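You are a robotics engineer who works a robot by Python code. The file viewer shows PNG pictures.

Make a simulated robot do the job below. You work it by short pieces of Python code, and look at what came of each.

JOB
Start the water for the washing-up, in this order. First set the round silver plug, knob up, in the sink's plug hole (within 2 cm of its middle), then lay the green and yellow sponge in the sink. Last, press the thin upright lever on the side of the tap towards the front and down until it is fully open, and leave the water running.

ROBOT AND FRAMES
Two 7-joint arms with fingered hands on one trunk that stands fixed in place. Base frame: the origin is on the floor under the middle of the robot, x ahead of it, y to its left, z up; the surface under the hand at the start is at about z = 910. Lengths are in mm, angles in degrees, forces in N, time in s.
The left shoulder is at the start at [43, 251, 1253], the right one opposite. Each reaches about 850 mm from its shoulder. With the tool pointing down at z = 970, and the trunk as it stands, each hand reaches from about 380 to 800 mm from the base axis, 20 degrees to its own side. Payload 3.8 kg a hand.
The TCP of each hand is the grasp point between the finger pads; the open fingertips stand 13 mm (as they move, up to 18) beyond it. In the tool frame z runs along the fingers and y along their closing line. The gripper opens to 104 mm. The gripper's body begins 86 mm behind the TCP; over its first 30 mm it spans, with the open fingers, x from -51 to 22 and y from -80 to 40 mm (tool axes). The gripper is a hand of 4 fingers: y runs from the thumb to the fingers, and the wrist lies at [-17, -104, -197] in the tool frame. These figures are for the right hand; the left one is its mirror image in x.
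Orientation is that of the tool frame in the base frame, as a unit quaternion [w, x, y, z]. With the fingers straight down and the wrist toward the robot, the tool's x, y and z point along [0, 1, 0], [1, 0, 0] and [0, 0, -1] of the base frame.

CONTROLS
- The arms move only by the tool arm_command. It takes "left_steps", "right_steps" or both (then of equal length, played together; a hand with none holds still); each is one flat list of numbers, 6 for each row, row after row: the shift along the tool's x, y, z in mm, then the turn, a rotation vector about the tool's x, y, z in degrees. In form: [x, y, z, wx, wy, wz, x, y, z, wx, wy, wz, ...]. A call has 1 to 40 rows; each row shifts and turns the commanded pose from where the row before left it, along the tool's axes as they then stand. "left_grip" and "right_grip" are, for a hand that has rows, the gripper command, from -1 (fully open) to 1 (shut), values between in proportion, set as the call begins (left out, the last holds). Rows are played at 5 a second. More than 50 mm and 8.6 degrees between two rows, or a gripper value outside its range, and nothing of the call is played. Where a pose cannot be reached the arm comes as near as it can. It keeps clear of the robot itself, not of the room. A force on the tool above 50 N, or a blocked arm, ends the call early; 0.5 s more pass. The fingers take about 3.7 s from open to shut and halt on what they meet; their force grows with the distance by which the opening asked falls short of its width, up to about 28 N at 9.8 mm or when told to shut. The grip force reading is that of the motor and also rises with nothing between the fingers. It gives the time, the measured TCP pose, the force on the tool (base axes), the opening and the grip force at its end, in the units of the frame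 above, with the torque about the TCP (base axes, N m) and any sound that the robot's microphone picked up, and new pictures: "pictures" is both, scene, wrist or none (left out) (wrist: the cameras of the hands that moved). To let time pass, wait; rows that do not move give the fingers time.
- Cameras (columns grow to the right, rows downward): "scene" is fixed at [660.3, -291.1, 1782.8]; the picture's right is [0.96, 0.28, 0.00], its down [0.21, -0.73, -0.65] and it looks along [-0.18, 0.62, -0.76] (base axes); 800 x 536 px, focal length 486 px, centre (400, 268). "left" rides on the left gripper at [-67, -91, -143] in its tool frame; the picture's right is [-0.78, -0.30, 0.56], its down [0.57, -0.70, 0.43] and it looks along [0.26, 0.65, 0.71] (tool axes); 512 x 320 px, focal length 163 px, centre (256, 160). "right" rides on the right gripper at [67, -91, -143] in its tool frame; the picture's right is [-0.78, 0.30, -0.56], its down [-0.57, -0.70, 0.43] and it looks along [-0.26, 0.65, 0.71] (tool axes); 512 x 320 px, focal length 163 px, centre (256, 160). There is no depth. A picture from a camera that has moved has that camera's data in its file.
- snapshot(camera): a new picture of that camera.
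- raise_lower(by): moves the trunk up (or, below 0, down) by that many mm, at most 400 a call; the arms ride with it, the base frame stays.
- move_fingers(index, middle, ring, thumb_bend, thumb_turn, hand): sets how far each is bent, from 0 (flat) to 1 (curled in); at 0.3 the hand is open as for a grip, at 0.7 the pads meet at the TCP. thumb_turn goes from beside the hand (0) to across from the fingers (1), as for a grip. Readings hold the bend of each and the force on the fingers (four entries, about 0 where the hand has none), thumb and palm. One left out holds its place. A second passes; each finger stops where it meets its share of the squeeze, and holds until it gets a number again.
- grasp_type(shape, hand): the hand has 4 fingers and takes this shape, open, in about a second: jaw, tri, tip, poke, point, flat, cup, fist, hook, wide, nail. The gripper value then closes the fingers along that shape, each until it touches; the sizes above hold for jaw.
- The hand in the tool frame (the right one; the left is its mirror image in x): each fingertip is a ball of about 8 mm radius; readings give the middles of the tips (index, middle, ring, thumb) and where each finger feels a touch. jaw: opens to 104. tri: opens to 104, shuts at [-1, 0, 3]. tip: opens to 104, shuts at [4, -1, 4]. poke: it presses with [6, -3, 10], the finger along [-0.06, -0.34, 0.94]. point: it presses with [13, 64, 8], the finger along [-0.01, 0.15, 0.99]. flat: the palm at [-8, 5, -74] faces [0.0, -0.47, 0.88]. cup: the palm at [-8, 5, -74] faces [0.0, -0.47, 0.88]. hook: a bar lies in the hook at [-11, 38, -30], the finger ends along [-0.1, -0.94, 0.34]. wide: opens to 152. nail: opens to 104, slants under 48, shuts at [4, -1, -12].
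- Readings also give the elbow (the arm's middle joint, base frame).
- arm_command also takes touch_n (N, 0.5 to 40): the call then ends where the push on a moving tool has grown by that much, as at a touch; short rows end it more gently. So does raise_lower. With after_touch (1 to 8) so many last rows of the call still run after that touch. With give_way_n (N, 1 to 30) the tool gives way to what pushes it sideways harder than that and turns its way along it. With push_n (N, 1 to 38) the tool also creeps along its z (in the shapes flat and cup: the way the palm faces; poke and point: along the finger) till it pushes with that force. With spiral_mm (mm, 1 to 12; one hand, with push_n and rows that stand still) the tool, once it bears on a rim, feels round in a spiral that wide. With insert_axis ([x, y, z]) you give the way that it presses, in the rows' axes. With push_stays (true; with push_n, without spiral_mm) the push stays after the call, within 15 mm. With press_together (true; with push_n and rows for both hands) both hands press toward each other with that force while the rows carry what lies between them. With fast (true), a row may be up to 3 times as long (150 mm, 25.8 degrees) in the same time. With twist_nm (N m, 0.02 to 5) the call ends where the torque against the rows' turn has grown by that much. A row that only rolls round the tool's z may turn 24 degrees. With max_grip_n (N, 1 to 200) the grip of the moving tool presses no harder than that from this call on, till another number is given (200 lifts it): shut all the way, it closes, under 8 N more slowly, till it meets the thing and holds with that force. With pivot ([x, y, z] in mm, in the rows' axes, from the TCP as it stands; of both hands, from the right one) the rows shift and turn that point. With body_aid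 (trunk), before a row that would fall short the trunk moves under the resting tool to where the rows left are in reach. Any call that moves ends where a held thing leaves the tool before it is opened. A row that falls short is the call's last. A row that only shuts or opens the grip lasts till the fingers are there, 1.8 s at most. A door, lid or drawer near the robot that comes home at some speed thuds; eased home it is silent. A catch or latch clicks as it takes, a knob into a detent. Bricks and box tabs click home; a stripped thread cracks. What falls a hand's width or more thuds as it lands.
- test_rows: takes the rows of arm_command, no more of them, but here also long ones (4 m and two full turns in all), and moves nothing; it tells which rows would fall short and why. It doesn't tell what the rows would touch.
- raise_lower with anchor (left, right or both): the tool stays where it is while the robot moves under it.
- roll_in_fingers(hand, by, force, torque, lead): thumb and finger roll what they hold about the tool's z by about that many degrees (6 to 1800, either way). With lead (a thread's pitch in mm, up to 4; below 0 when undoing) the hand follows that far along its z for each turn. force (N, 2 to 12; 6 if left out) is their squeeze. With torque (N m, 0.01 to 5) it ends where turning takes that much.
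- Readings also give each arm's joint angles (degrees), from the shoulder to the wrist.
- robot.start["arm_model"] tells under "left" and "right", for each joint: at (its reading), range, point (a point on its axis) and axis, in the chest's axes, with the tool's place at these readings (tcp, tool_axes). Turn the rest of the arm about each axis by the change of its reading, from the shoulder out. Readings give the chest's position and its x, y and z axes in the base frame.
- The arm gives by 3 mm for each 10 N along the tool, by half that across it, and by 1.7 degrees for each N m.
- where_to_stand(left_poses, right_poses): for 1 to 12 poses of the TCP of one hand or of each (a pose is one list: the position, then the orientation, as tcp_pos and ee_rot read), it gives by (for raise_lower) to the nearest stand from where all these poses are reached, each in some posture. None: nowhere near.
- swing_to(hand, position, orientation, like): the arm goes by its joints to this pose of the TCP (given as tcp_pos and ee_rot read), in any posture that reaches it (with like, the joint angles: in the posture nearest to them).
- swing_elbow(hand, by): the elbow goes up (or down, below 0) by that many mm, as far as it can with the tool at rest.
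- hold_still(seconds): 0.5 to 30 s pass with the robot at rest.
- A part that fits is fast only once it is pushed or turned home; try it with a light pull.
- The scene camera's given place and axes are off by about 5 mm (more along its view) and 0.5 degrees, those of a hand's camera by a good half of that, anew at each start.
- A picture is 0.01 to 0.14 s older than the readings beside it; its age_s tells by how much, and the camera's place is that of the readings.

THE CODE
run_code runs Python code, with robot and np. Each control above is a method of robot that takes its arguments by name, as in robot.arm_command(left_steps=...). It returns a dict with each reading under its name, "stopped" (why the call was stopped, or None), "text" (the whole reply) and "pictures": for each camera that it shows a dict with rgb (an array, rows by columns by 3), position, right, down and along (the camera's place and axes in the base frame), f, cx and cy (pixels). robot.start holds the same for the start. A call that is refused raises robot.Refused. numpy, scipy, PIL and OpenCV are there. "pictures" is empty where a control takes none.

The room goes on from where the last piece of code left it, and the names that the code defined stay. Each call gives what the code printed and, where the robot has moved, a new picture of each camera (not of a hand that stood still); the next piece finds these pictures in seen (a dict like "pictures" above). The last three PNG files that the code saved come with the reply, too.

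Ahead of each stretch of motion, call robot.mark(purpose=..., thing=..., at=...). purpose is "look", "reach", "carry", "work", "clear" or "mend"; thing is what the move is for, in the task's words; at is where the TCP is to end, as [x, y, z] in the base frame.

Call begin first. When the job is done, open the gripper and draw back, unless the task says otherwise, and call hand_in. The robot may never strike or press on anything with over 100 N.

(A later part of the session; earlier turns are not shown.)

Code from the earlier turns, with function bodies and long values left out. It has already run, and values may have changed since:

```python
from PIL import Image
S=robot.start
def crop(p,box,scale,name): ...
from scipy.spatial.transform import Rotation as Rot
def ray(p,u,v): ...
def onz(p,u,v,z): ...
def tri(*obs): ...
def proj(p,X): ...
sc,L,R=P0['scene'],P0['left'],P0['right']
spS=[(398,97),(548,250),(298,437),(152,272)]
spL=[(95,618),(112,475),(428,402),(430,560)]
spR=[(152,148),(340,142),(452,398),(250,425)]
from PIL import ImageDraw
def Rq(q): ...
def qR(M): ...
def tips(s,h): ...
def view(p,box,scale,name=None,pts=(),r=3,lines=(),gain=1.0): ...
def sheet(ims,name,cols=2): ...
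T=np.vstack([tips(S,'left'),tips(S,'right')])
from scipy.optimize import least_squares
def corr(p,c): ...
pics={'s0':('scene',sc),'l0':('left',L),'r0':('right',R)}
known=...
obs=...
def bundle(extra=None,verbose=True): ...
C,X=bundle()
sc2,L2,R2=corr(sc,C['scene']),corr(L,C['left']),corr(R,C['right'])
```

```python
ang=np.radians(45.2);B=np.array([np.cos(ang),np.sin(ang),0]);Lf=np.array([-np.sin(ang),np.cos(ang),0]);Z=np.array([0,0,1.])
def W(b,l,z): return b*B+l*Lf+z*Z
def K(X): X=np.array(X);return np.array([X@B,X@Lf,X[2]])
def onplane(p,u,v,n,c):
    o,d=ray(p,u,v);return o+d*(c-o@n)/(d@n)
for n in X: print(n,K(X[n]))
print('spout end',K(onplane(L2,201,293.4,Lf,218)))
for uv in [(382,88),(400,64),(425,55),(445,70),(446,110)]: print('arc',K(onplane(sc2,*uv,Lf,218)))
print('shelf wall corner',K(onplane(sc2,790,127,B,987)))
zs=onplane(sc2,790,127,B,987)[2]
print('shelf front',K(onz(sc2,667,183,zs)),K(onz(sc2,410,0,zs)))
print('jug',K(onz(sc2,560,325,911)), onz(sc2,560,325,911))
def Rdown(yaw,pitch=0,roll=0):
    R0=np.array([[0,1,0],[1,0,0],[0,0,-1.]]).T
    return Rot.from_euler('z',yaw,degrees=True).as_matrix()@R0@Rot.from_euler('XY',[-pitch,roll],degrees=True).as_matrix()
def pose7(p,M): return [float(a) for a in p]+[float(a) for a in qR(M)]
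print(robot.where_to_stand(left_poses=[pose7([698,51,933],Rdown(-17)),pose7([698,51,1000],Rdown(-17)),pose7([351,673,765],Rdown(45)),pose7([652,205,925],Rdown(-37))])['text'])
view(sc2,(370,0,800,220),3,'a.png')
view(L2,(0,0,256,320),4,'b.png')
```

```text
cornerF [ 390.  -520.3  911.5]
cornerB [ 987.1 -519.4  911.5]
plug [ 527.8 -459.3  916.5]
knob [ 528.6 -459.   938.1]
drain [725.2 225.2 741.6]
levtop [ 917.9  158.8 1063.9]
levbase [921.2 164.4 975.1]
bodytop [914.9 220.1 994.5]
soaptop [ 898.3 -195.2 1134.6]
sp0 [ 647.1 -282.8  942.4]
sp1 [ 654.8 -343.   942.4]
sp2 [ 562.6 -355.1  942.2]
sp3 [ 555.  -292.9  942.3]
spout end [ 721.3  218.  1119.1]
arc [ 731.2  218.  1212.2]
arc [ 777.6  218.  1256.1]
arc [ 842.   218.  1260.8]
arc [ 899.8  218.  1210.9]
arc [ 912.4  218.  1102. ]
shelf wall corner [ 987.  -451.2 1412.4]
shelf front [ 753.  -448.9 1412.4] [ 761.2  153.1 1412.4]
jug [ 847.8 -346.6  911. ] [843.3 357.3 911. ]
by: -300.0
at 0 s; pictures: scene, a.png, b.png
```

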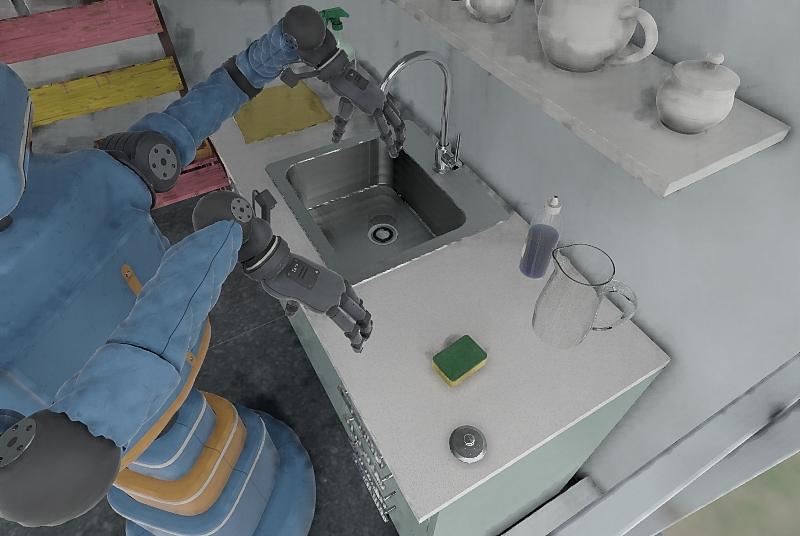

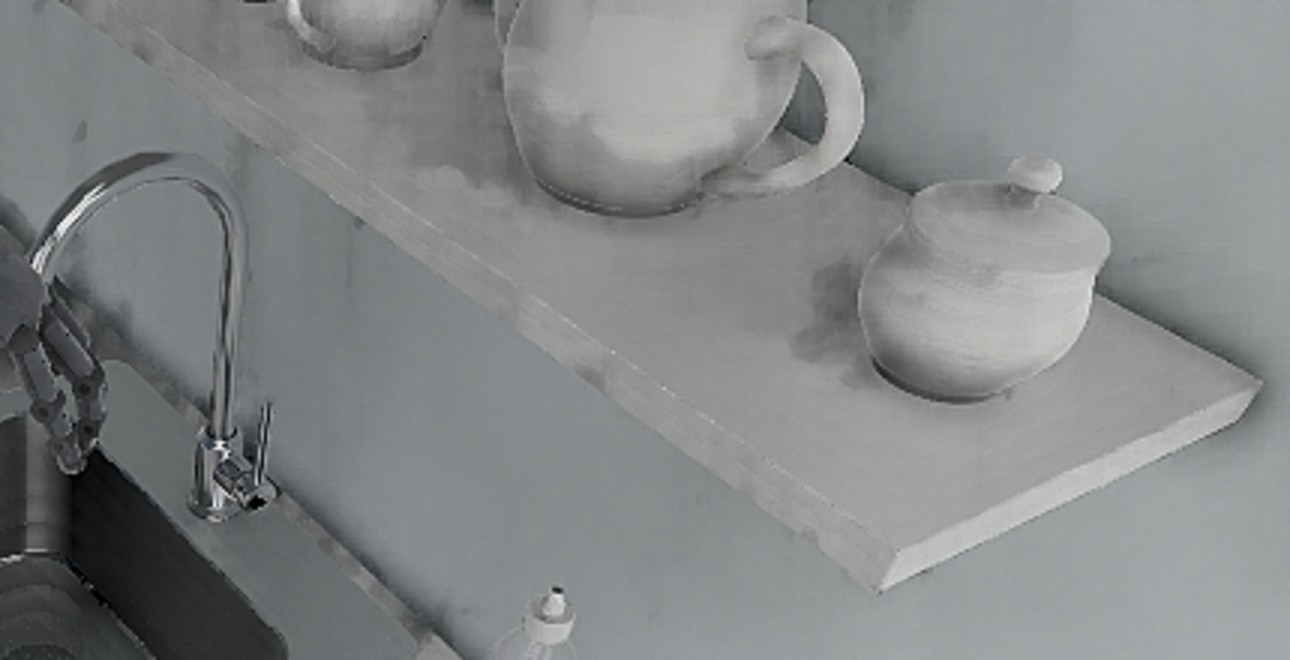

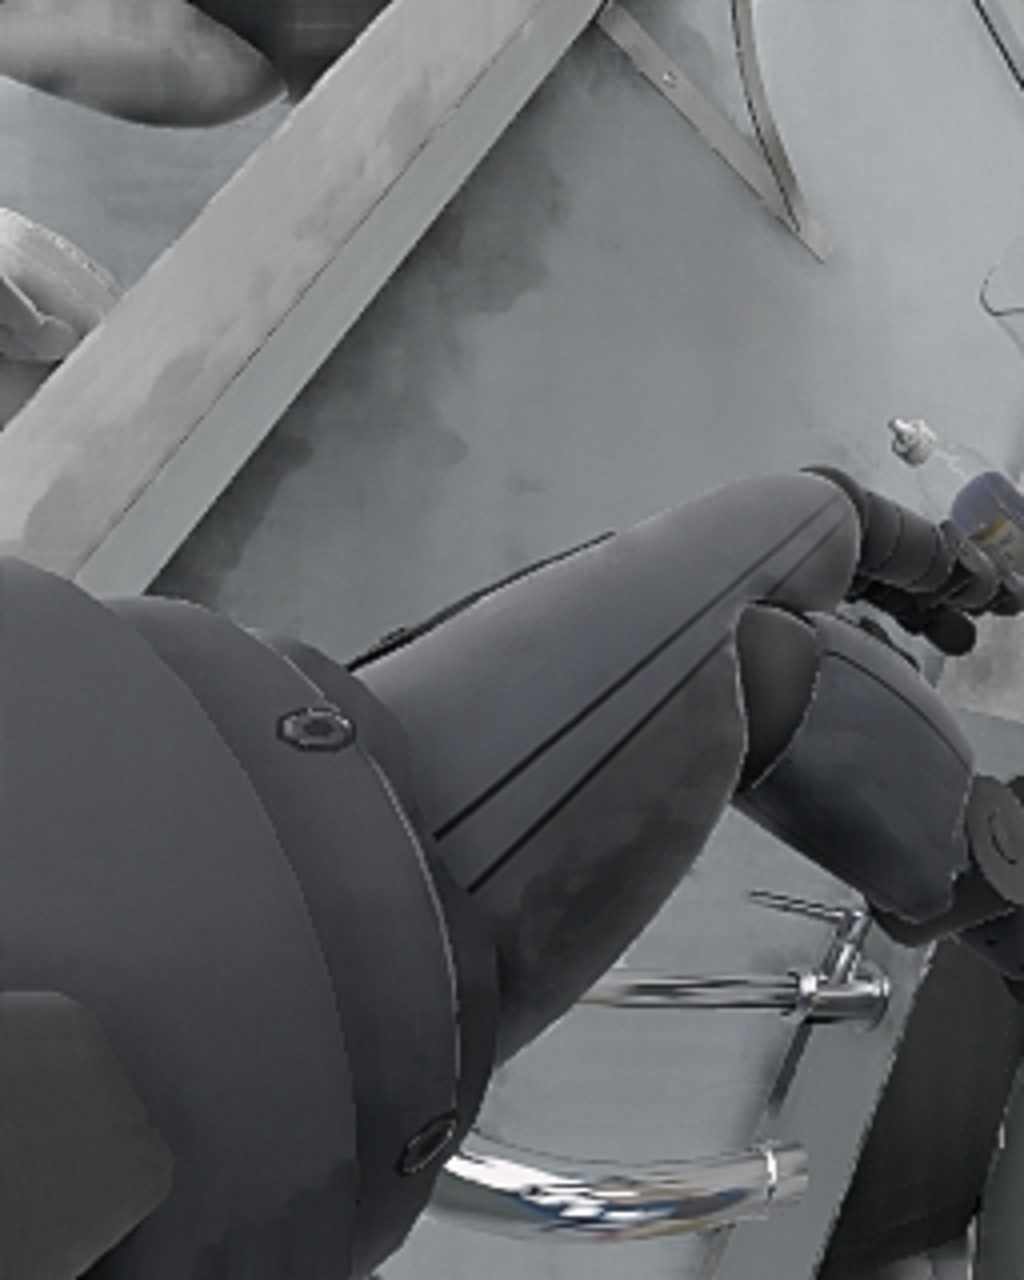

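```python
for nm,p,M in [('plug',[698,51,933],Rdown(-17)),('plug hi',[698,51,1000],Rdown(-17)),('plug -30',[698,51,933],Rdown(-30)),('plug pitch',[698,51,933],Rdown(-17,10)),('drain',[351,673,765],Rdown(45)),('sponge',[652,205,925],Rdown(-37))]:
    print(nm,M[:,2].round(2).tolist(),robot.where_to_stand(left_poses=[pose7(p,M)])['text'])
from scipy.spatial.transform import Slerp
from scipy.interpolate import PchipInterpolator
def path(wps,step=40,rstep=7,n=None,ease=True):
    # wps: list of (pos,R); smooth path through them
    P=np.array([w[0] for w in wps],float);Rs=Rot.from_matrix([w[1] for w in wps])
    rv=(Rs*Rs[0].inv()).as_rotvec()
    d=[max(np.linalg.norm(P[i+1]-P[i])/step,np.degrees((Rs[i].inv()*Rs[i+1]).magnitude())/rstep,1e-3) for i in range(len(P)-1)]
    s=np.r_[0,np.cumsum(d)];f=PchipInterpolator(s,np.c_[P,rv]) if len(P)>2 else (lambda t:np.array([np.interp(t,s,c) for c in np.c_[P,rv].T]).T)
    if n is None: n=int(np.ceil(s[-1]*1.08))+(1 if ease and s[-1]>1.5 else 0)
    w=np.ones(n)
    if ease and n>=3: w[0]=w[-1]=.5
    t=np.r_[0,np.cumsum(w)]/w.sum()*s[-1];Y=f(t)
    return [(y[:3],(Rot.from_rotvec(y[3:])*Rs[0]).as_matrix()) for y in Y]
def rows(ps):
    o=[]
    for (p0,R0),(p1,R1) in zip(ps,ps[1:]):
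        o+=list(R0.T@(np.array(p1)-p0))+list(np.degrees(Rot.from_matrix(R0.T@R1).as_rotvec()))
    return [float(a) for a in o]
def cur(s,h='left'): return np.array(s[h+'_tcp_pos'],float),Rq(s[h+'_ee_rot'])
pl=path([cur(S),([560,300,1150],Rdown(-8)),([690,62,1010],Rdown(-17))])
pr=path([cur(S,'right'),([400,-150,1150],Rdown(0)),([380,-260,1120],Rdown(0))],n=len(pl)-1)
print(len(pl),robot.test_rows(left_steps=rows(pl),right_steps=rows(pr))['text'])
pl2=pl+path([pl[-1],([698,51,933],Rdown(-17))],n=3)[1:]
print(robot.test_rows(left_steps=rows(pl2),right_steps=rows(pr)+[0]*18))
```

```text
plug [0.0, 0.0, -1.0] by: -300.0
plug hi [0.0, 0.0, -1.0] by: -200.0
plug -30 [0.0, 0.0, -1.0] by: -300.0
plug pitch [0.17, -0.05, -0.98] by: -200.0
drain [0.0, 0.0, -1.0] by: -100.0
sponge [0.0, 0.0, -1.0] by: -200.0
17 right hand would fall short: row 15 (row 15: joint 4 at its end (1 is at the shoulder); short by 12.0 mm and 0.0 degrees; the last pose is in reach with the trunk moved by -50.0 mm; with body_aid the robot looks for a place from which the rows are in reach)
left fingertips at the last pose, as now bent (base frame): [[741.0, 32.0, 1011.0], [749.0, 53.0, 1010.0], [756.0, 76.0, 1014.0], [631.0, 78.0, 1012.0]]
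right fingertips at the last pose, as now bent (base frame): [[437.0, -249.0, 1117.0], [438.0, -272.0, 1116.0], [437.0, -296.0, 1120.0], [318.0, -261.0, 1119.0]]
{'stopped': None, 'text': 'right hand would fall short: row 15 (row 15: joint 4 at its end (1 is at the shoulder); short by 12.0 mm and 0.0 degrees; the last pose is in reach with the trunk moved by -50.0 mm; with body_aid the robot looks for a place from which the rows are in reach)\nleft fingertips at the last pose, as now bent (base frame): [[749.0, 21.0, 934.0], [757.0, 42.0, 933.0], [764.0, 65.0, 937.0], [639.0, 67.0, 935.0]]\nright fingertips at the last pose, as now bent (base frame): [[437.0, -249.0, 1117.0], [438.0, -272.0, 1116.0], [437.0, -296.0, 1120.0], [318.0, -261.0, 1119.0]]', 'right hand would fall short': 'row 15 (row 15: joint 4 at its end (1 is at the shoulder); short by 12.0 mm and 0.0 degrees; the last pose is in reach with the trunk moved by -50.0 mm; with body_aid the robot looks for a place from which the rows are in reach)', 'left fingertips at the last pose, as now bent (base frame)': [[749.0, 21.0, 934.0], [757.0, 42.0, 933.0], [764.0, 65.0, 937.0], [639.0, 67.0, 935.0]], 'right fingertips at the last pose, as now bent (base frame)': [[437.0, -249.0, 1117.0], [438.0, -272.0, 1116.0], [437.0, -296.0, 1120.0], [318.0, -261.0, 1119.0]], 'pictures': {}}
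at 0 s; pictures: scene
```

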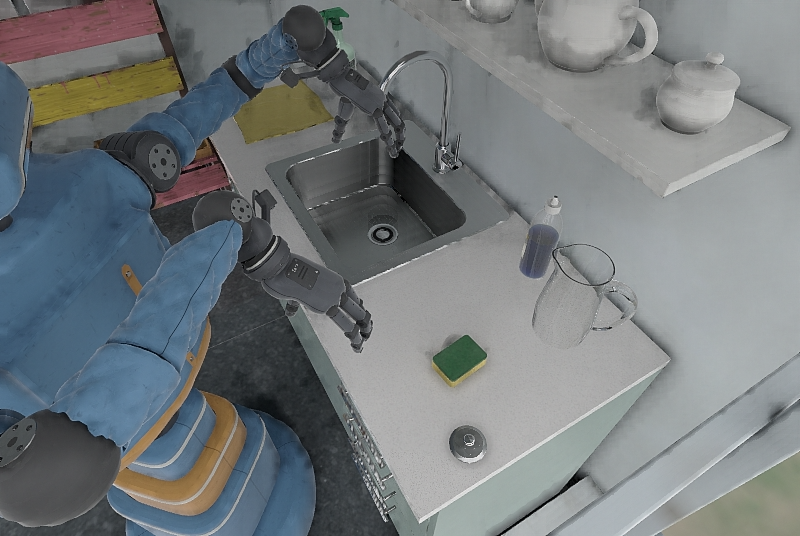

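```python
def test(wl,s=None,wr=None):
    s=s or S
    a=dict(left_steps=rows([cur(s)]+[(np.array(p,float),M) for p,M in wl]))
    if wr:
        r=rows([cur(s,'right')]+[(np.array(p,float),M) for p,M in wr]);a['right_steps']=r+[0]*(len(a['left_steps'])-len(r))
    return robot.test_rows(**a)['text']
park=[([480,-220,1160],Rdown(0))]
print(test([([560,300,1150],Rdown(-8)),([698,51,1010],Rdown(-17)),([698,51,930],Rdown(-17)),([680,70,1010],Rdown(-15)),(W(690,100,1000),Rdown(40)),(W(725,225,830),Rdown(45)),(W(725,225,755),Rdown(45))],wr=park))
print(test([(W(800,120,1120),Rdown(50)),(W(935,160,1100),Rdown(55)),(W(935,160,1040),Rdown(55)),(W(840,160,970),Rdown(55))],wr=park))
print(test([([650,205,1020],Rdown(-37)),([650,205,925],Rdown(-37))],wr=park))
```

```text
every row is in reach
left fingertips at the last pose, as now bent (base frame): [[400.0, 704.0, 754.0], [385.0, 721.0, 753.0], [368.0, 738.0, 757.0], [307.0, 628.0, 756.0]]
right fingertips at the last pose, as now bent (base frame): [[537.0, -209.0, 1158.0], [538.0, -232.0, 1157.0], [537.0, -256.0, 1160.0], [418.0, -221.0, 1159.0]]
every row is in reach
left fingertips at the last pose, as now bent (base frame): [[521.0, 749.0, 969.0], [502.0, 763.0, 968.0], [483.0, 776.0, 972.0], [442.0, 658.0, 971.0]]
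right fingertips at the last pose, as now bent (base frame): [[537.0, -209.0, 1158.0], [538.0, -232.0, 1157.0], [537.0, -256.0, 1160.0], [418.0, -221.0, 1159.0]]
every row is in reach
left fingertips at the last pose, as now bent (base frame): [[688.0, 158.0, 925.0], [703.0, 176.0, 924.0], [717.0, 195.0, 928.0], [601.0, 239.0, 927.0]]
right fingertips at the last pose, as now bent (base frame): [[537.0, -209.0, 1158.0], [538.0, -232.0, 1157.0], [537.0, -256.0, 1160.0], [418.0, -221.0, 1159.0]]
at 0 s; pictures: scene
```

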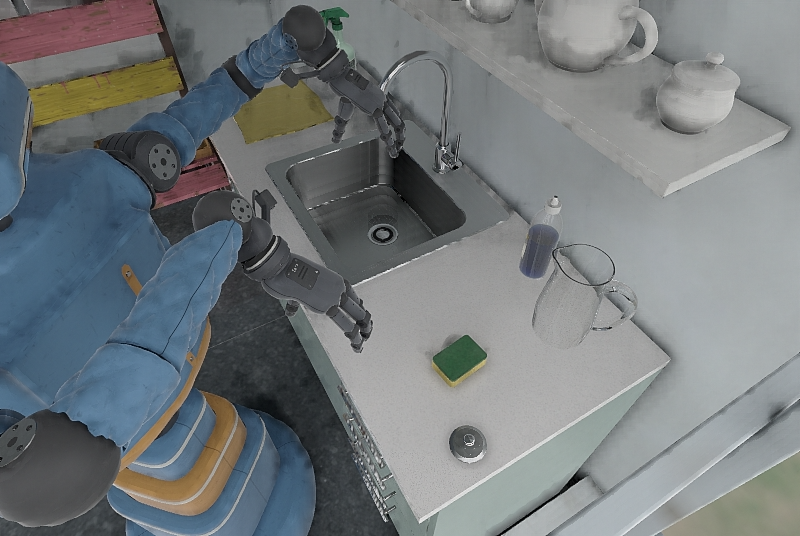

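```python
robot.mark(purpose='reach',thing='round silver plug',at=[698,51,935])
s=robot.grasp_type(shape='tri',hand='left')
pl=path([cur(s),([580,240,1125],Rdown(-10)),([698,51,978],Rdown(-17))],step=42)
pr=path([cur(s,'right'),park[0]],n=len(pl)-3)
s=robot.arm_command(left_steps=rows(pl),right_steps=rows(pr)+[0]*12,left_grip=0.0,pictures='both')
print(s['text'])
P1=s['pictures'];s1=s
L1=corr(P1['left'],C['left'])
view(L1,(200,110,360,250),7,'a.png',pts=[X['plug'],X['knob']]+list(tips(s,'left')))
```

```text
time_s: 6.0
left_tcp_pos: [697.4, 49.8, 978.7]
left_ee_rot: [-0.004, 0.805, 0.594, 0.0]
left_ft_force: [0.3, 0.4, -0.2]
left_torque: [0.01, 0.03, 0.0]
left_width: 51.2
left_grip_force: 0.1
left_shape: tri
left_bend: [0.5, 0.5, 0.95, 0.5, 1.0]
left_finger forces: [0.0, 0.0, 0.0, 0.1, 0.0, 0.0]
left_fingertips: [[-9.7, 33.7, 4.1], [10.3, 34.1, 4.1], [30.1, -6.5, -53.9], [-0.5, -34.1, 1.8]]
left_joint angles: [70.3, 4.5, -52.4, 52.6, 37.0, -66.0, 20.3]
left_elbow: [348.2, 252.1, 1141.2]
right_tcp_pos: [479.3, -222.0, 1160.4]
right_ee_rot: [0.0, 0.707, 0.707, -0.001]
right_ft_force: [0.5, -1.4, 0.0]
right_torque: [0.0, 0.02, 0.01]
right_width: 103.9
right_grip_force: 0.1
right_shape: jaw
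right_bend: [0.3, 0.3, 0.3, 0.3, 0.98]
right_finger forces: [0.1, 0.1, 0.0, 0.1, 0.1, 0.0]
right_fingertips: [[12.6, 59.1, 2.3], [-10.9, 60.6, 3.9], [-34.7, 59.6, 0.1], [0.0, -59.6, 0.9]]
right_joint angles: [111.2, 56.2, -89.7, 124.0, -107.9, 83.1, -111.2]
right_elbow: [239.5, -501.3, 1312.8]
left joints allow a turn about the tool's z of: [30.0, -50.0]
right joints allow a turn about the tool's z of: [310.0, -40.0]
trunk travel left (down, up): [-404.0, 352.0]
chest position: [27.9, -1.0, 1254.1]
chest axes: [[0.9979, 0.0, -0.064], [0.0, 1.0, 0.0008], [0.064, -0.0008, 0.9979]]
at 6 s; pictures: scene, right, left, a.png
```

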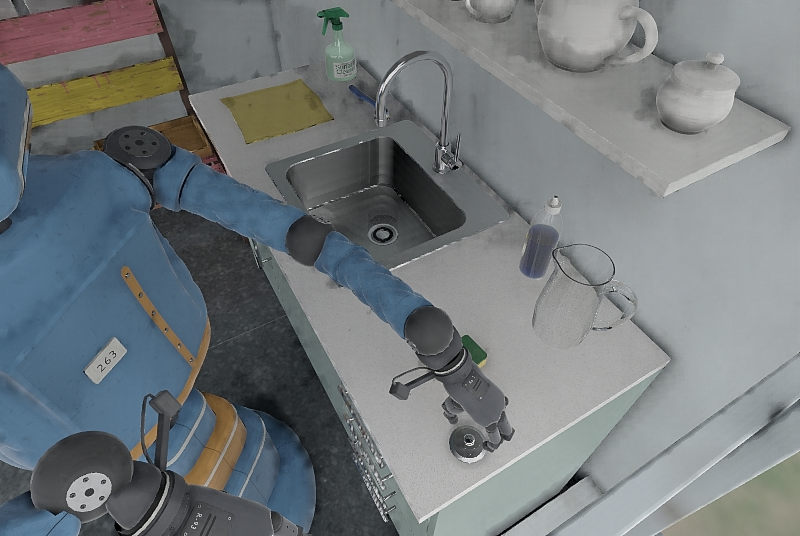

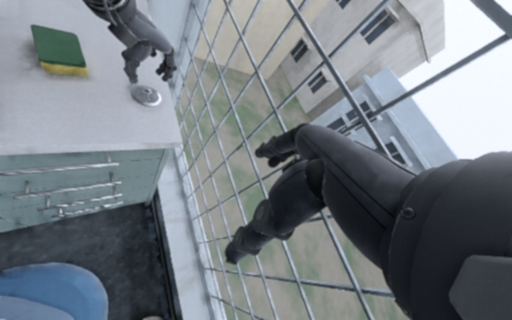

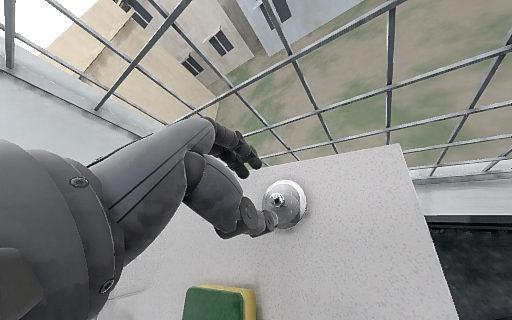

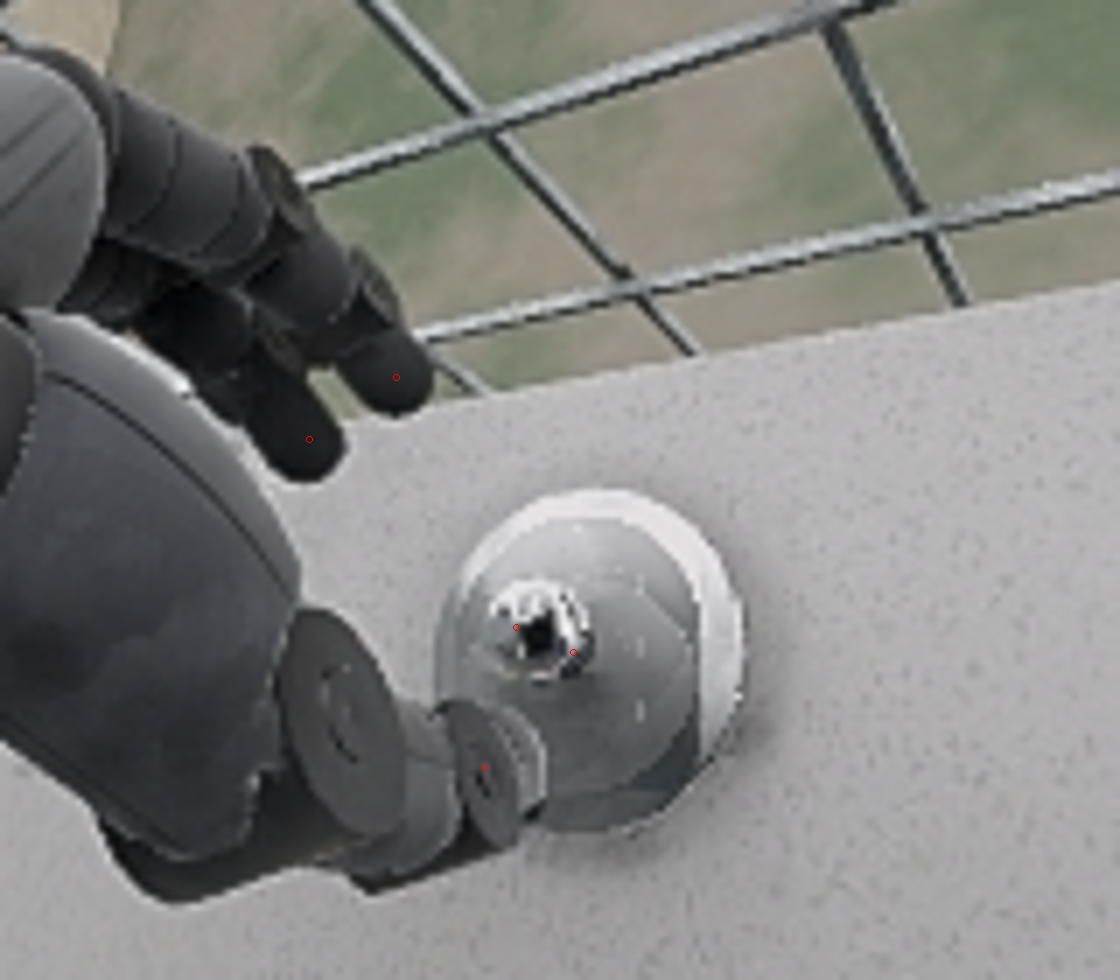

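```python
R1=corr(P1['right'],C['right']);S1=corr(P1['scene'],C['scene'])
T1=tips(s1,'left')
pp=[X['plug'],X['knob'],X['cornerF']]+list(T1)+[X['sp%d'%i] for i in range(4)]
view(R1,(20,15,200,160),7,'a.png',pts=pp)
view(S1,(430,380,530,480),10,'b.png',pts=pp,gain=1.3)
sheet([view(L1,(370,120,440,180),9,pts=pp),view(L1,(180,260,270,320),8,pts=pp),view(L1,(255,172,315,235),11)],'c.png')
```

```text
at 6 s; pictures: a.png, b.png, c.png
```

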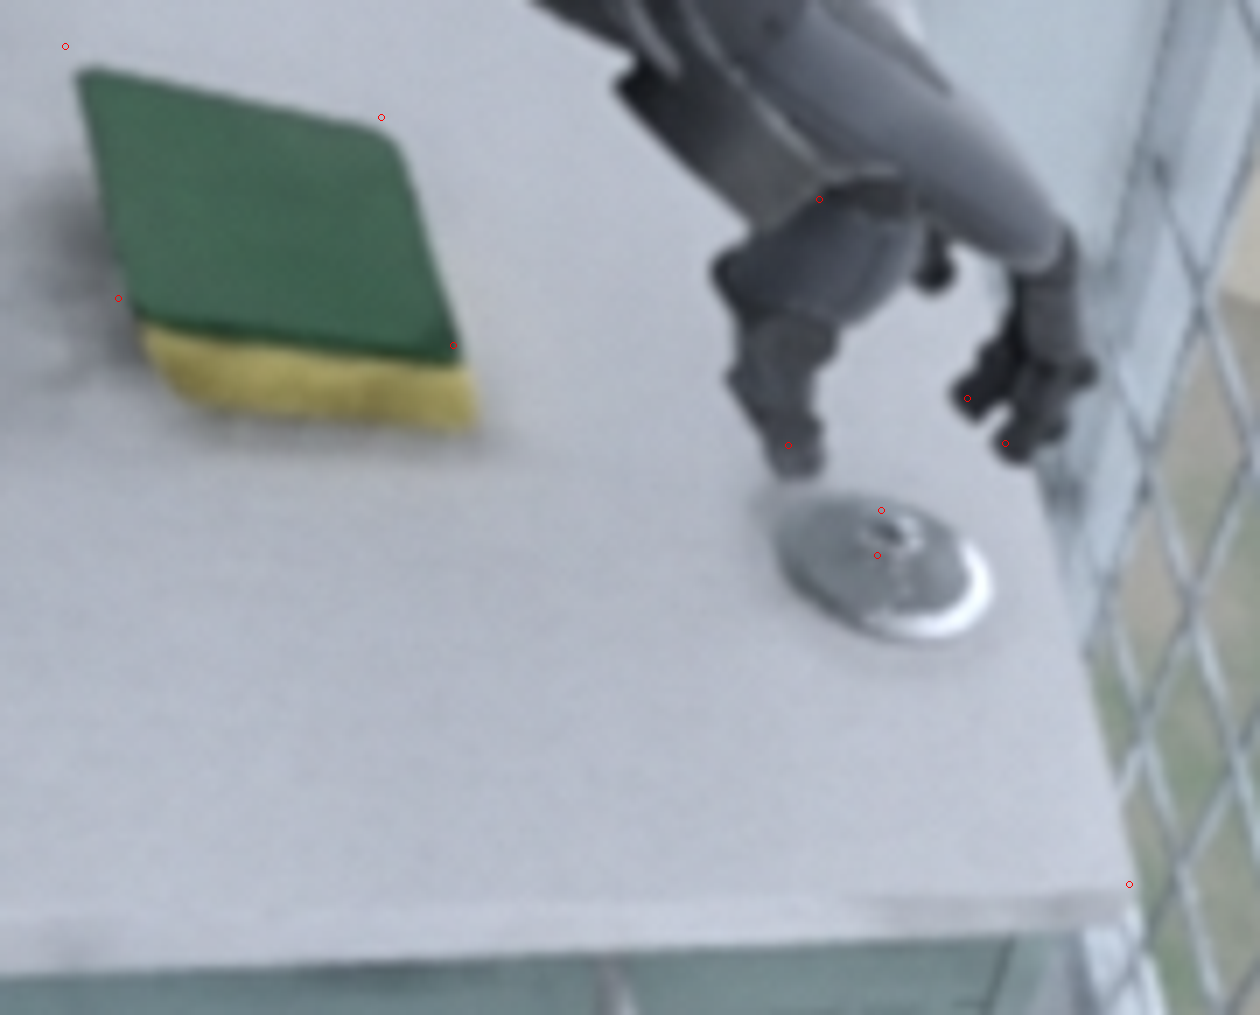

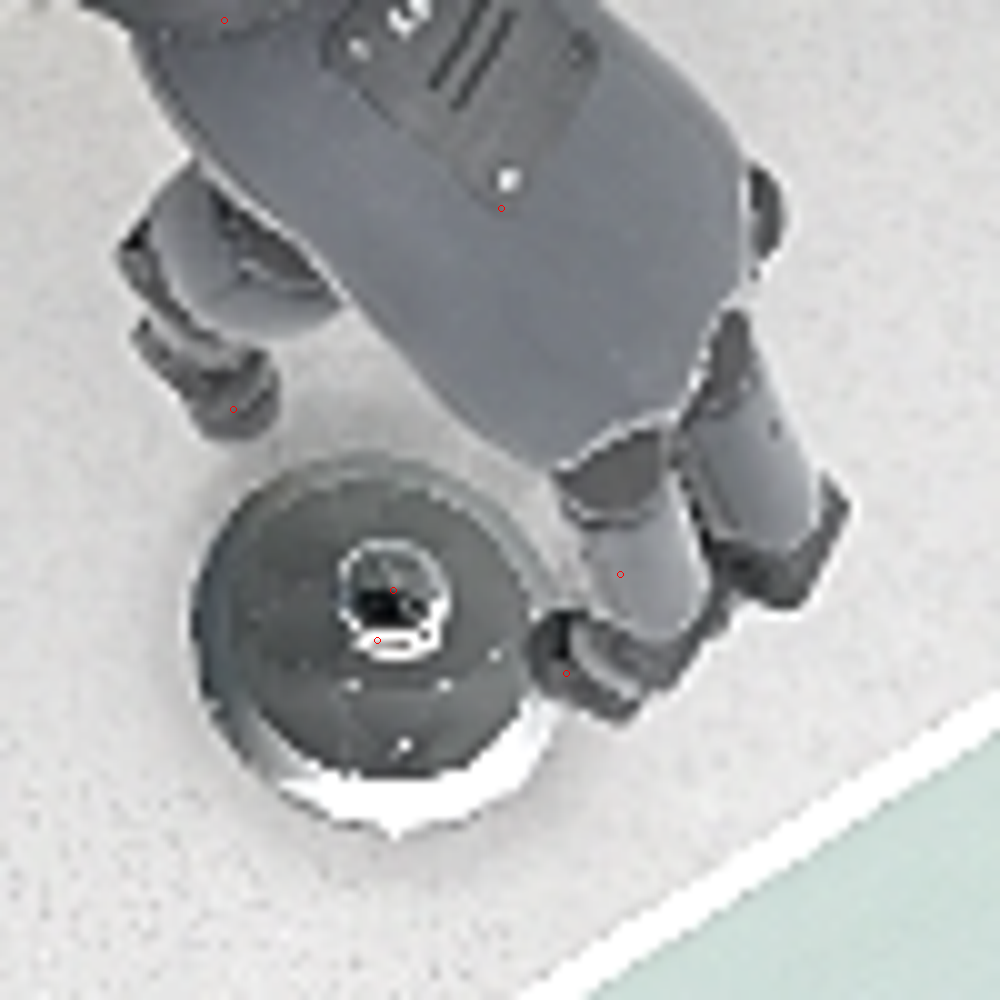

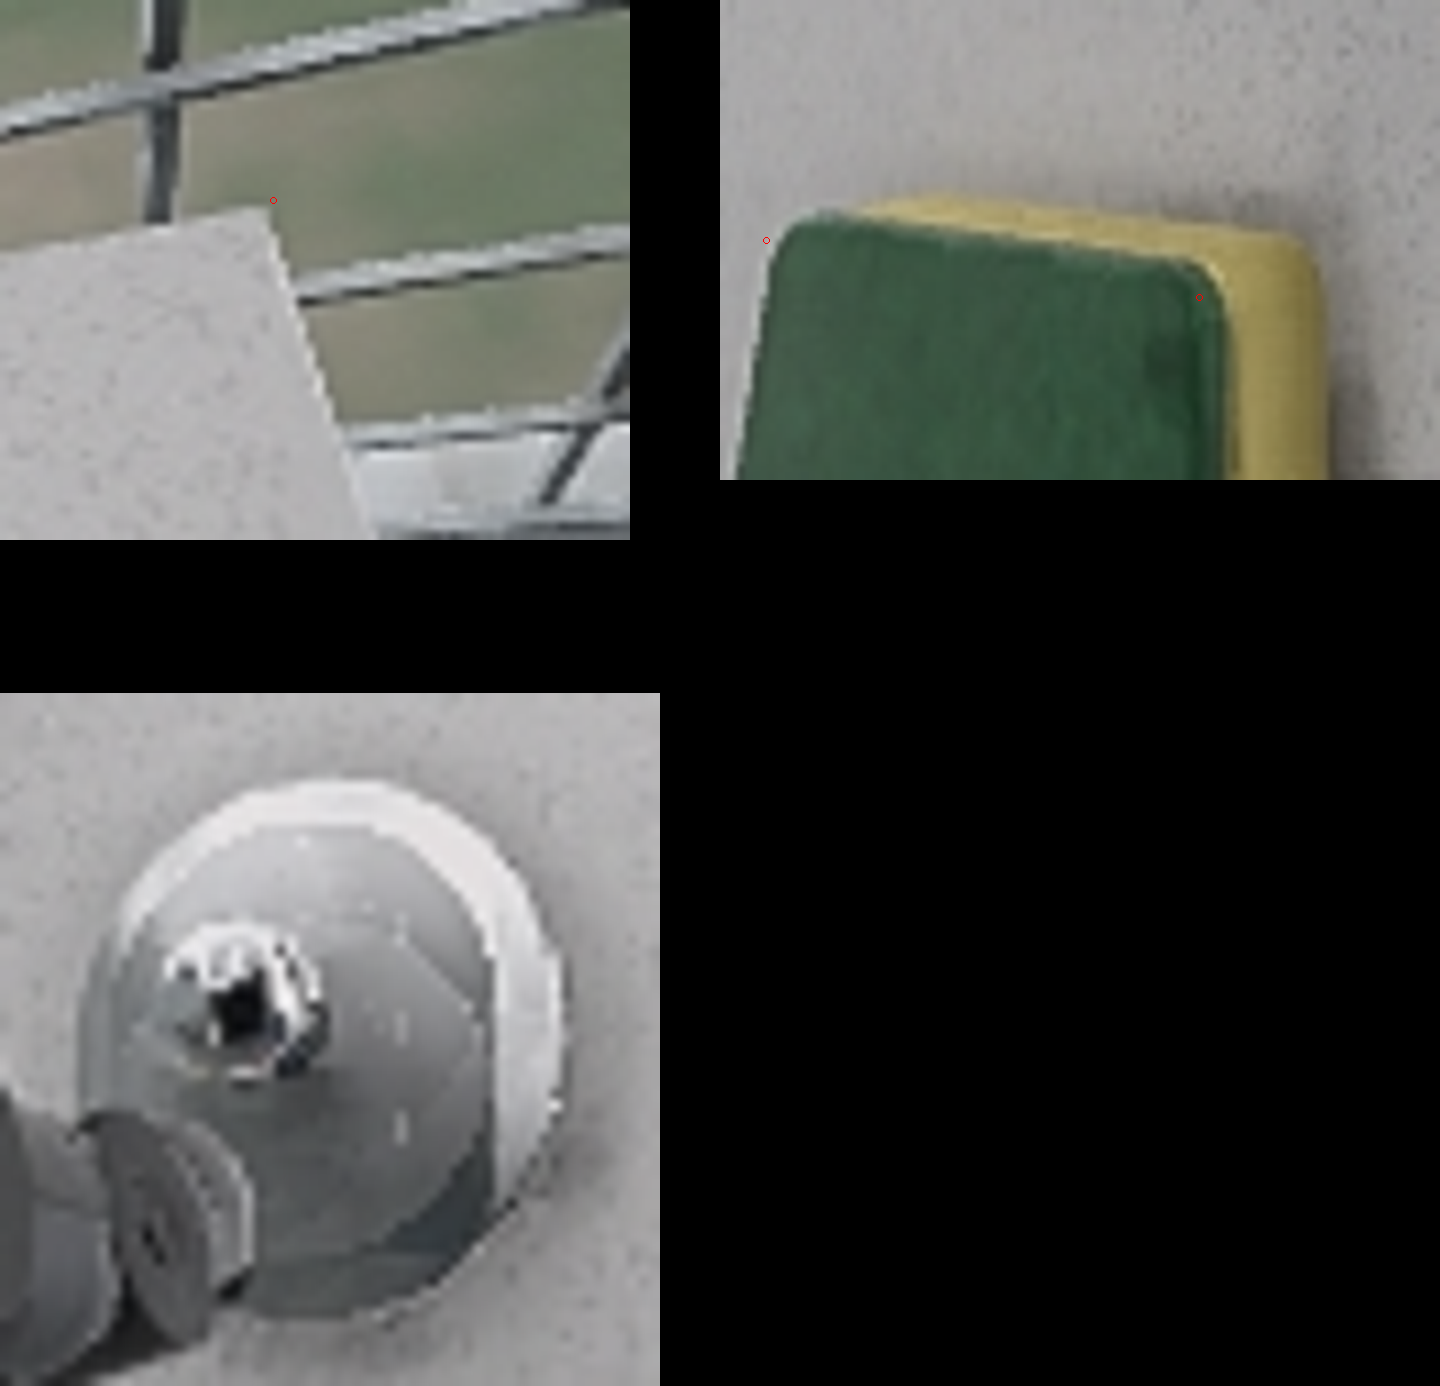

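```python
pics.update({'s1':('scene',P1['scene']),'l1':('left',P1['left']),'r1':('right',P1['right'])})
obs['plug']+=[('l1',255+322/11,172+(1050-693)/11,.8),('r1',20+885/7,15+570/7,.8)]
obs['knob']=[('s1',430+39.3,380+59.8,.5),('l1',255+243/11,172+(1000-693)/11,.5),('r1',20+892/7,15+532/7,.7),('l0',320+604/9,45+150/9,1),('r0',160+750/9,100+487/9,1)]
obs['cornerF']+=[('l1',370+268/9,120+207/9,.6),('r1',20+1133/7,15+888/7,1)]
known+=[('s1',T1[3],(453.4,420.5),1),('s1',T1[0],(486.5,446.5),1.2),('r1',T1[0],(20+1012/7,15+445/7),1),('r1',T1[1],(20+972/7,15+400/7),1),('r1',T1[3],(20+795/7,15+452/7),1),
        ('l1',T1[0],(200+393/7,110+376/7),1),('l1',T1[1],(200+305/7,110+441/7),1)]
C,X=bundle()
```

```text
cost 13.409749975933202 131
{'scene': [2.45, 3.92, -2.95, -0.18, 0.71, 0.62], 'left': [0.84, 1.17, 2.54, -0.48, -0.17, 0.36], 'right': [0.15, -1.12, -2.32, 0.04, 0.03, 0.04]}
cornerF [644.6 -90.4 907.6] [1.1 1.  1.9] [[0.4, -0.2], [-0.0, 0.2], [0.6, -0.2], [0.2, -0.0], [0.3, 0.2]]
cornerB [1067.5  335.9  907.5] [2.9 2.5 2.1] [[0.0, -0.2], [0.2, 0.3]]
plug [697.8  50.8 911.4] [1.3 0.9 2. ] [[-0.5, 0.1], [-0.1, 0.4], [-0.3, 0.7], [-0.5, -0.7], [-0.2, -0.4]]
knob [699.1  51.  929.7] [1.2 0.9 1.9] [[-0.1, 0.6], [-0.3, 0.2], [-0.4, -0.3], [0.5, -0.5], [-0.1, -0.1]]
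drain [350.4 677.3 737. ] [2.2 4.5 6.6] [[0.1, -0.0], [0.1, 0.0]]
levtop [ 535.   765.9 1062.7] [2.1 4.3 3.5] [[0.1, -0.3], [0.4, 0.0]]
levbase [533.2 772.8 973. ] [2.5 5.7 5.3] [[-0.1, 0.1], [-0.2, -0.0]]
bodytop [489.1 807.8 992.5] [2.7 7.6 6.4] [[0.0, -0.1], [0.1, 0.0]]
soaptop [ 773.   500.9 1133.2] [1.8 2.1 2.2] [[-0.1, 0.1], [-0.2, -0.0]]
sp0 [657.2 261.2 939.6] [1.8 1.5 1.8] [[0.4, 0.7], [0.0, 0.1], [-0.5, 0.2]]
sp1 [705.6 223.8 939.7] [1.8 1.5 1.9] [[-0.1, -0.2], [-0.4, 0.3], [0.5, 0.3]]
sp2 [648.8 149.5 939.4] [1.7 1.4 1.9] [[-0.1, -0.5], [0.2, -0.0], [0.4, -0.2]]
sp3 [599.1 188.2 939.5] [1.6 1.3 1.9] [[-0.2, -0.4], [-0.2, 0.2], [0.5, 0.1]]
at 6 s; pictures: none, as the robot has not moved
```

```python
robot.mark(purpose='reach',thing='round silver plug',at=[698.7,51,932.5])
g=np.array([698.7,51,932.5])
pl=path([cur(s),(g,Rdown(-17))],n=5)
s=robot.arm_command(left_steps=rows(pl),left_grip=0.2)
def show(s,h='left'):
    print('stopped',s['stopped'],'t',s['time_s'])
    for k in s:
        if k.startswith(h) or k in('sound','heard'): print(' ',k,s[k])
    ex=[k for k in s if not k.startswith(('left','right','chest','trunk')) and k not in('stopped','text','time_s','pictures')]
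    for k in ex: print(' ',k,s[k])
show(s)
if s['stopped'] is None and np.linalg.norm(s['left_ft_force'])<4 and np.linalg.norm(cur(s)[0]-g)<3:
    s=robot.arm_command(left_steps=[0]*12,left_grip=1,max_grip_n=10,pictures='both')
    show(s);P2=s['pictures']
    L2_=corr(P2['left'],C['left'])
    Rr=corr(robot.snapshot(camera='right')['pictures']['right'],C['right'])
    sheet([view(L2_,(210,130,310,230),7,gain=1.3),view(Rr,(110,55,190,125),9,gain=1.3)],'a.png')
```

```text
stopped None t 8.1
  left_tcp_pos [699.2, 52.1, 932.5]
  left_ee_rot [0.005, 0.802, 0.598, 0.001]
  left_ft_force [0.7, 0.1, -0.7]
  left_torque [0.0, -0.01, 0.0]
  left_width 37.8
  left_grip_force 0.1
  left_shape tri
  left_bend [0.54, 0.54, 0.95, 0.56, 1.0]
  left_finger forces [0.0, 0.0, 0.1, 0.0, 0.1, 0.1]
  left_fingertips [[-8.8, 28.1, 4.2], [10.8, 28.5, 4.4], [30.1, -6.5, -53.9], [-0.3, -29.4, 3.4]]
  left_joint angles [66.6, 3.8, -52.7, 49.2, 35.0, -59.7, 20.2]
  left_elbow [340.9, 247.9, 1120.0]
  left joints allow a turn about the tool's z of [30.0, -50.0]
stopped None t 10.4
  left_tcp_pos [699.0, 52.1, 933.3]
  left_ee_rot [0.005, 0.802, 0.597, 0.001]
  left_ft_force [0.6, -0.1, 0.3]
  left_mean force [-0.05, -0.14, -0.07]
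  left_torque [-0.02, -0.01, 0.0]
  left_width 15.2
  left_grip_force 8.1
  left_shape tri
  left_bend [0.65, 0.68, 1.0, 0.63, 1.0]
  left_finger forces [3.4, 2.6, 0.0, 0.1, 5.8, 0.0]
  left_fingertips [[-9.0, 14.5, 3.6], [10.9, 11.3, 2.7], [30.0, -6.8, -60.6], [0.4, -16.2, 2.2]]
  left_touch [[-5.9, 9.3, 4.3], [7.0, 7.2, 3.1], None, [-0.5, -10.1, 3.2]]
  left_joint angles [66.8, 3.7, -52.6, 48.9, 35.0, -59.6, 20.0]
  left_elbow [340.6, 247.0, 1124.4]
  left joints allow a turn about the tool's z of [30.0, -50.0]
at 10 s; pictures: scene, left, a.png
```

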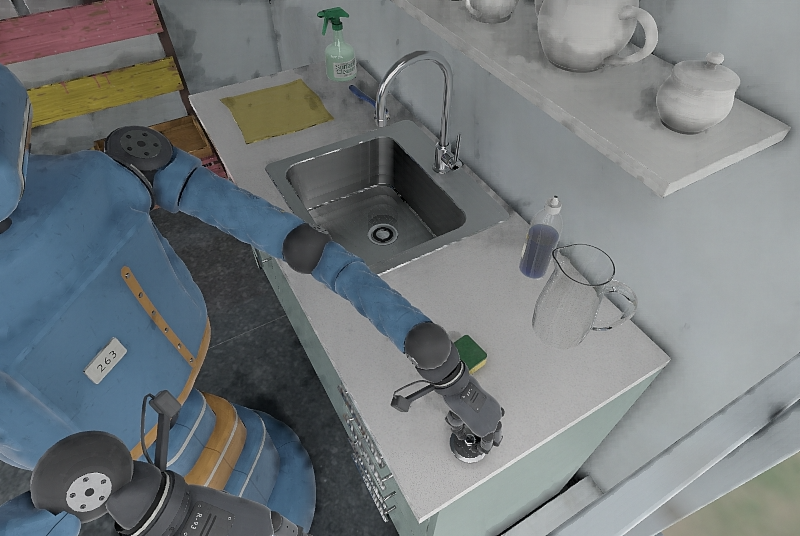

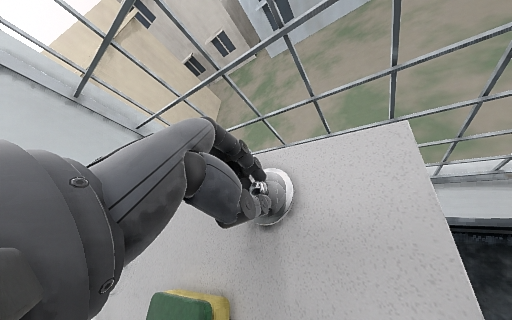

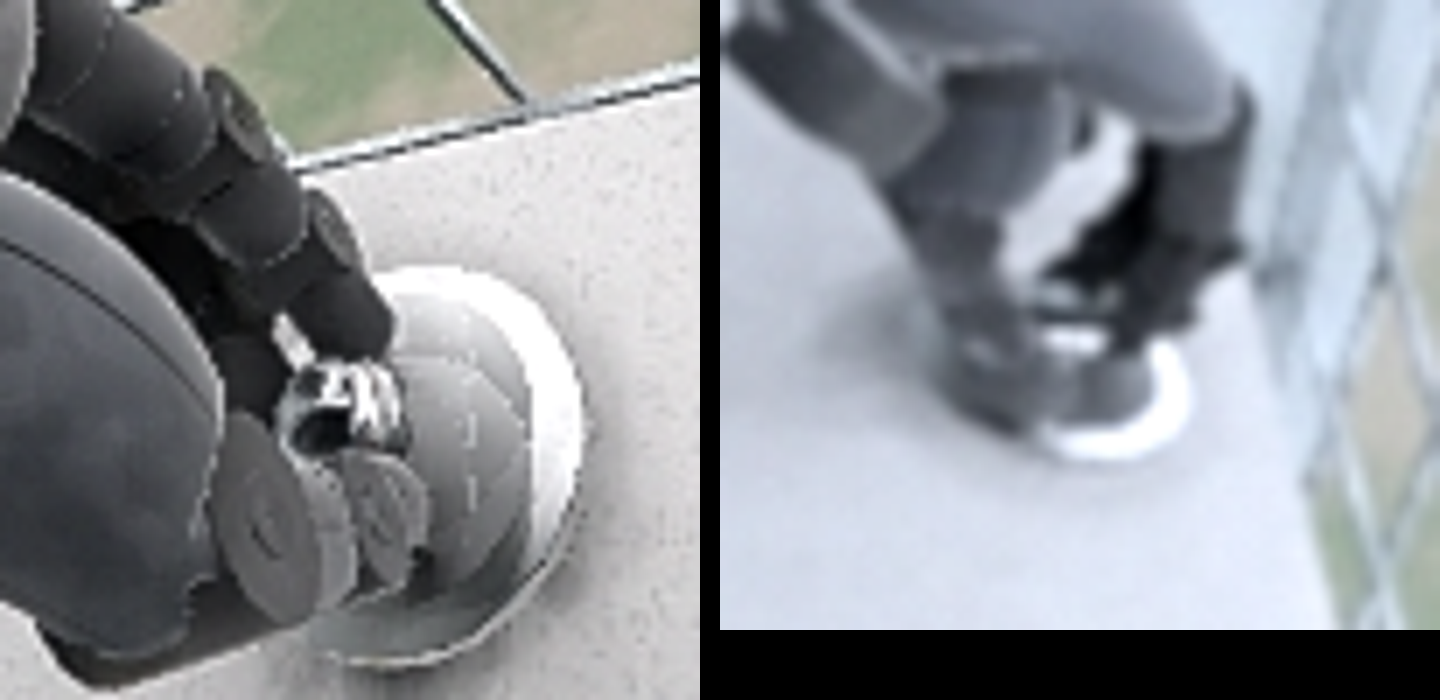

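```python
D=X['drain'].copy();print(K(D))
robot.mark(purpose='carry',thing='round silver plug',at=[float(D[0]),float(D[1]),762])
pl=path([cur(s),([697,55,975],Rdown(-16)),([660,120,1015],Rdown(-10)),(W(640,-130,1020),Rdown(20)),(W(700,90,985),Rdown(40)),(W(722,200,900),Rdown(45)),([D[0],D[1],835],Rdown(45))],step=36)
print(len(pl))
s=robot.arm_command(left_steps=rows(pl),pictures='both');show(s)
P3=s['pictures'];s3=s
L3=corr(P3['left'],C['left']);S3=corr(P3['scene'],C['scene'])
def circ(c,r,n=40): return [np.array(c)+r*np.array([np.cos(a),np.sin(a),0]) for a in np.linspace(0,2*np.pi,n)]
view(L3,(220,150,340,260),9,'a.png',pts=[D],lines=[circ(D,44)],gain=1.3)
view(S3,(330,160,430,260),9,'b.png',pts=[D],lines=[circ(D,44)],gain=1.3)
```

```text
[727.5 228.7 737. ]
28
stopped None t 16.8
  left_tcp_pos [352.2, 678.0, 837.7]
  left_ee_rot [-0.001, 0.384, 0.923, 0.002]
  left_ft_force [0.1, -0.1, -0.8]
  left_torque [0.02, 0.0, 0.02]
  left_width 13.2
  left_grip_force 9.4
  left_shape tri
  left_bend [0.65, 0.68, 1.0, 0.64, 1.0]
  left_finger forces [4.3, 4.5, 0.0, 0.0, 8.2, 0.1]
  left_fingertips [[-9.0, 14.5, 3.6], [10.9, 11.3, 2.7], [29.8, -5.0, -63.4], [0.4, -16.2, 2.2]]
  left_touch [[-4.9, 9.9, 4.0], [6.6, 6.3, 3.4], None, [0.3, -10.3, 2.9]]
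  left_joint angles [12.5, 93.2, -55.6, 90.3, 32.7, -27.3, 93.6]
  left_elbow [60.9, 575.0, 1250.6]
  left joints allow a turn about the tool's z of [20.0, -130.0]
at 17 s; pictures: scene, left, a.png, b.png
```

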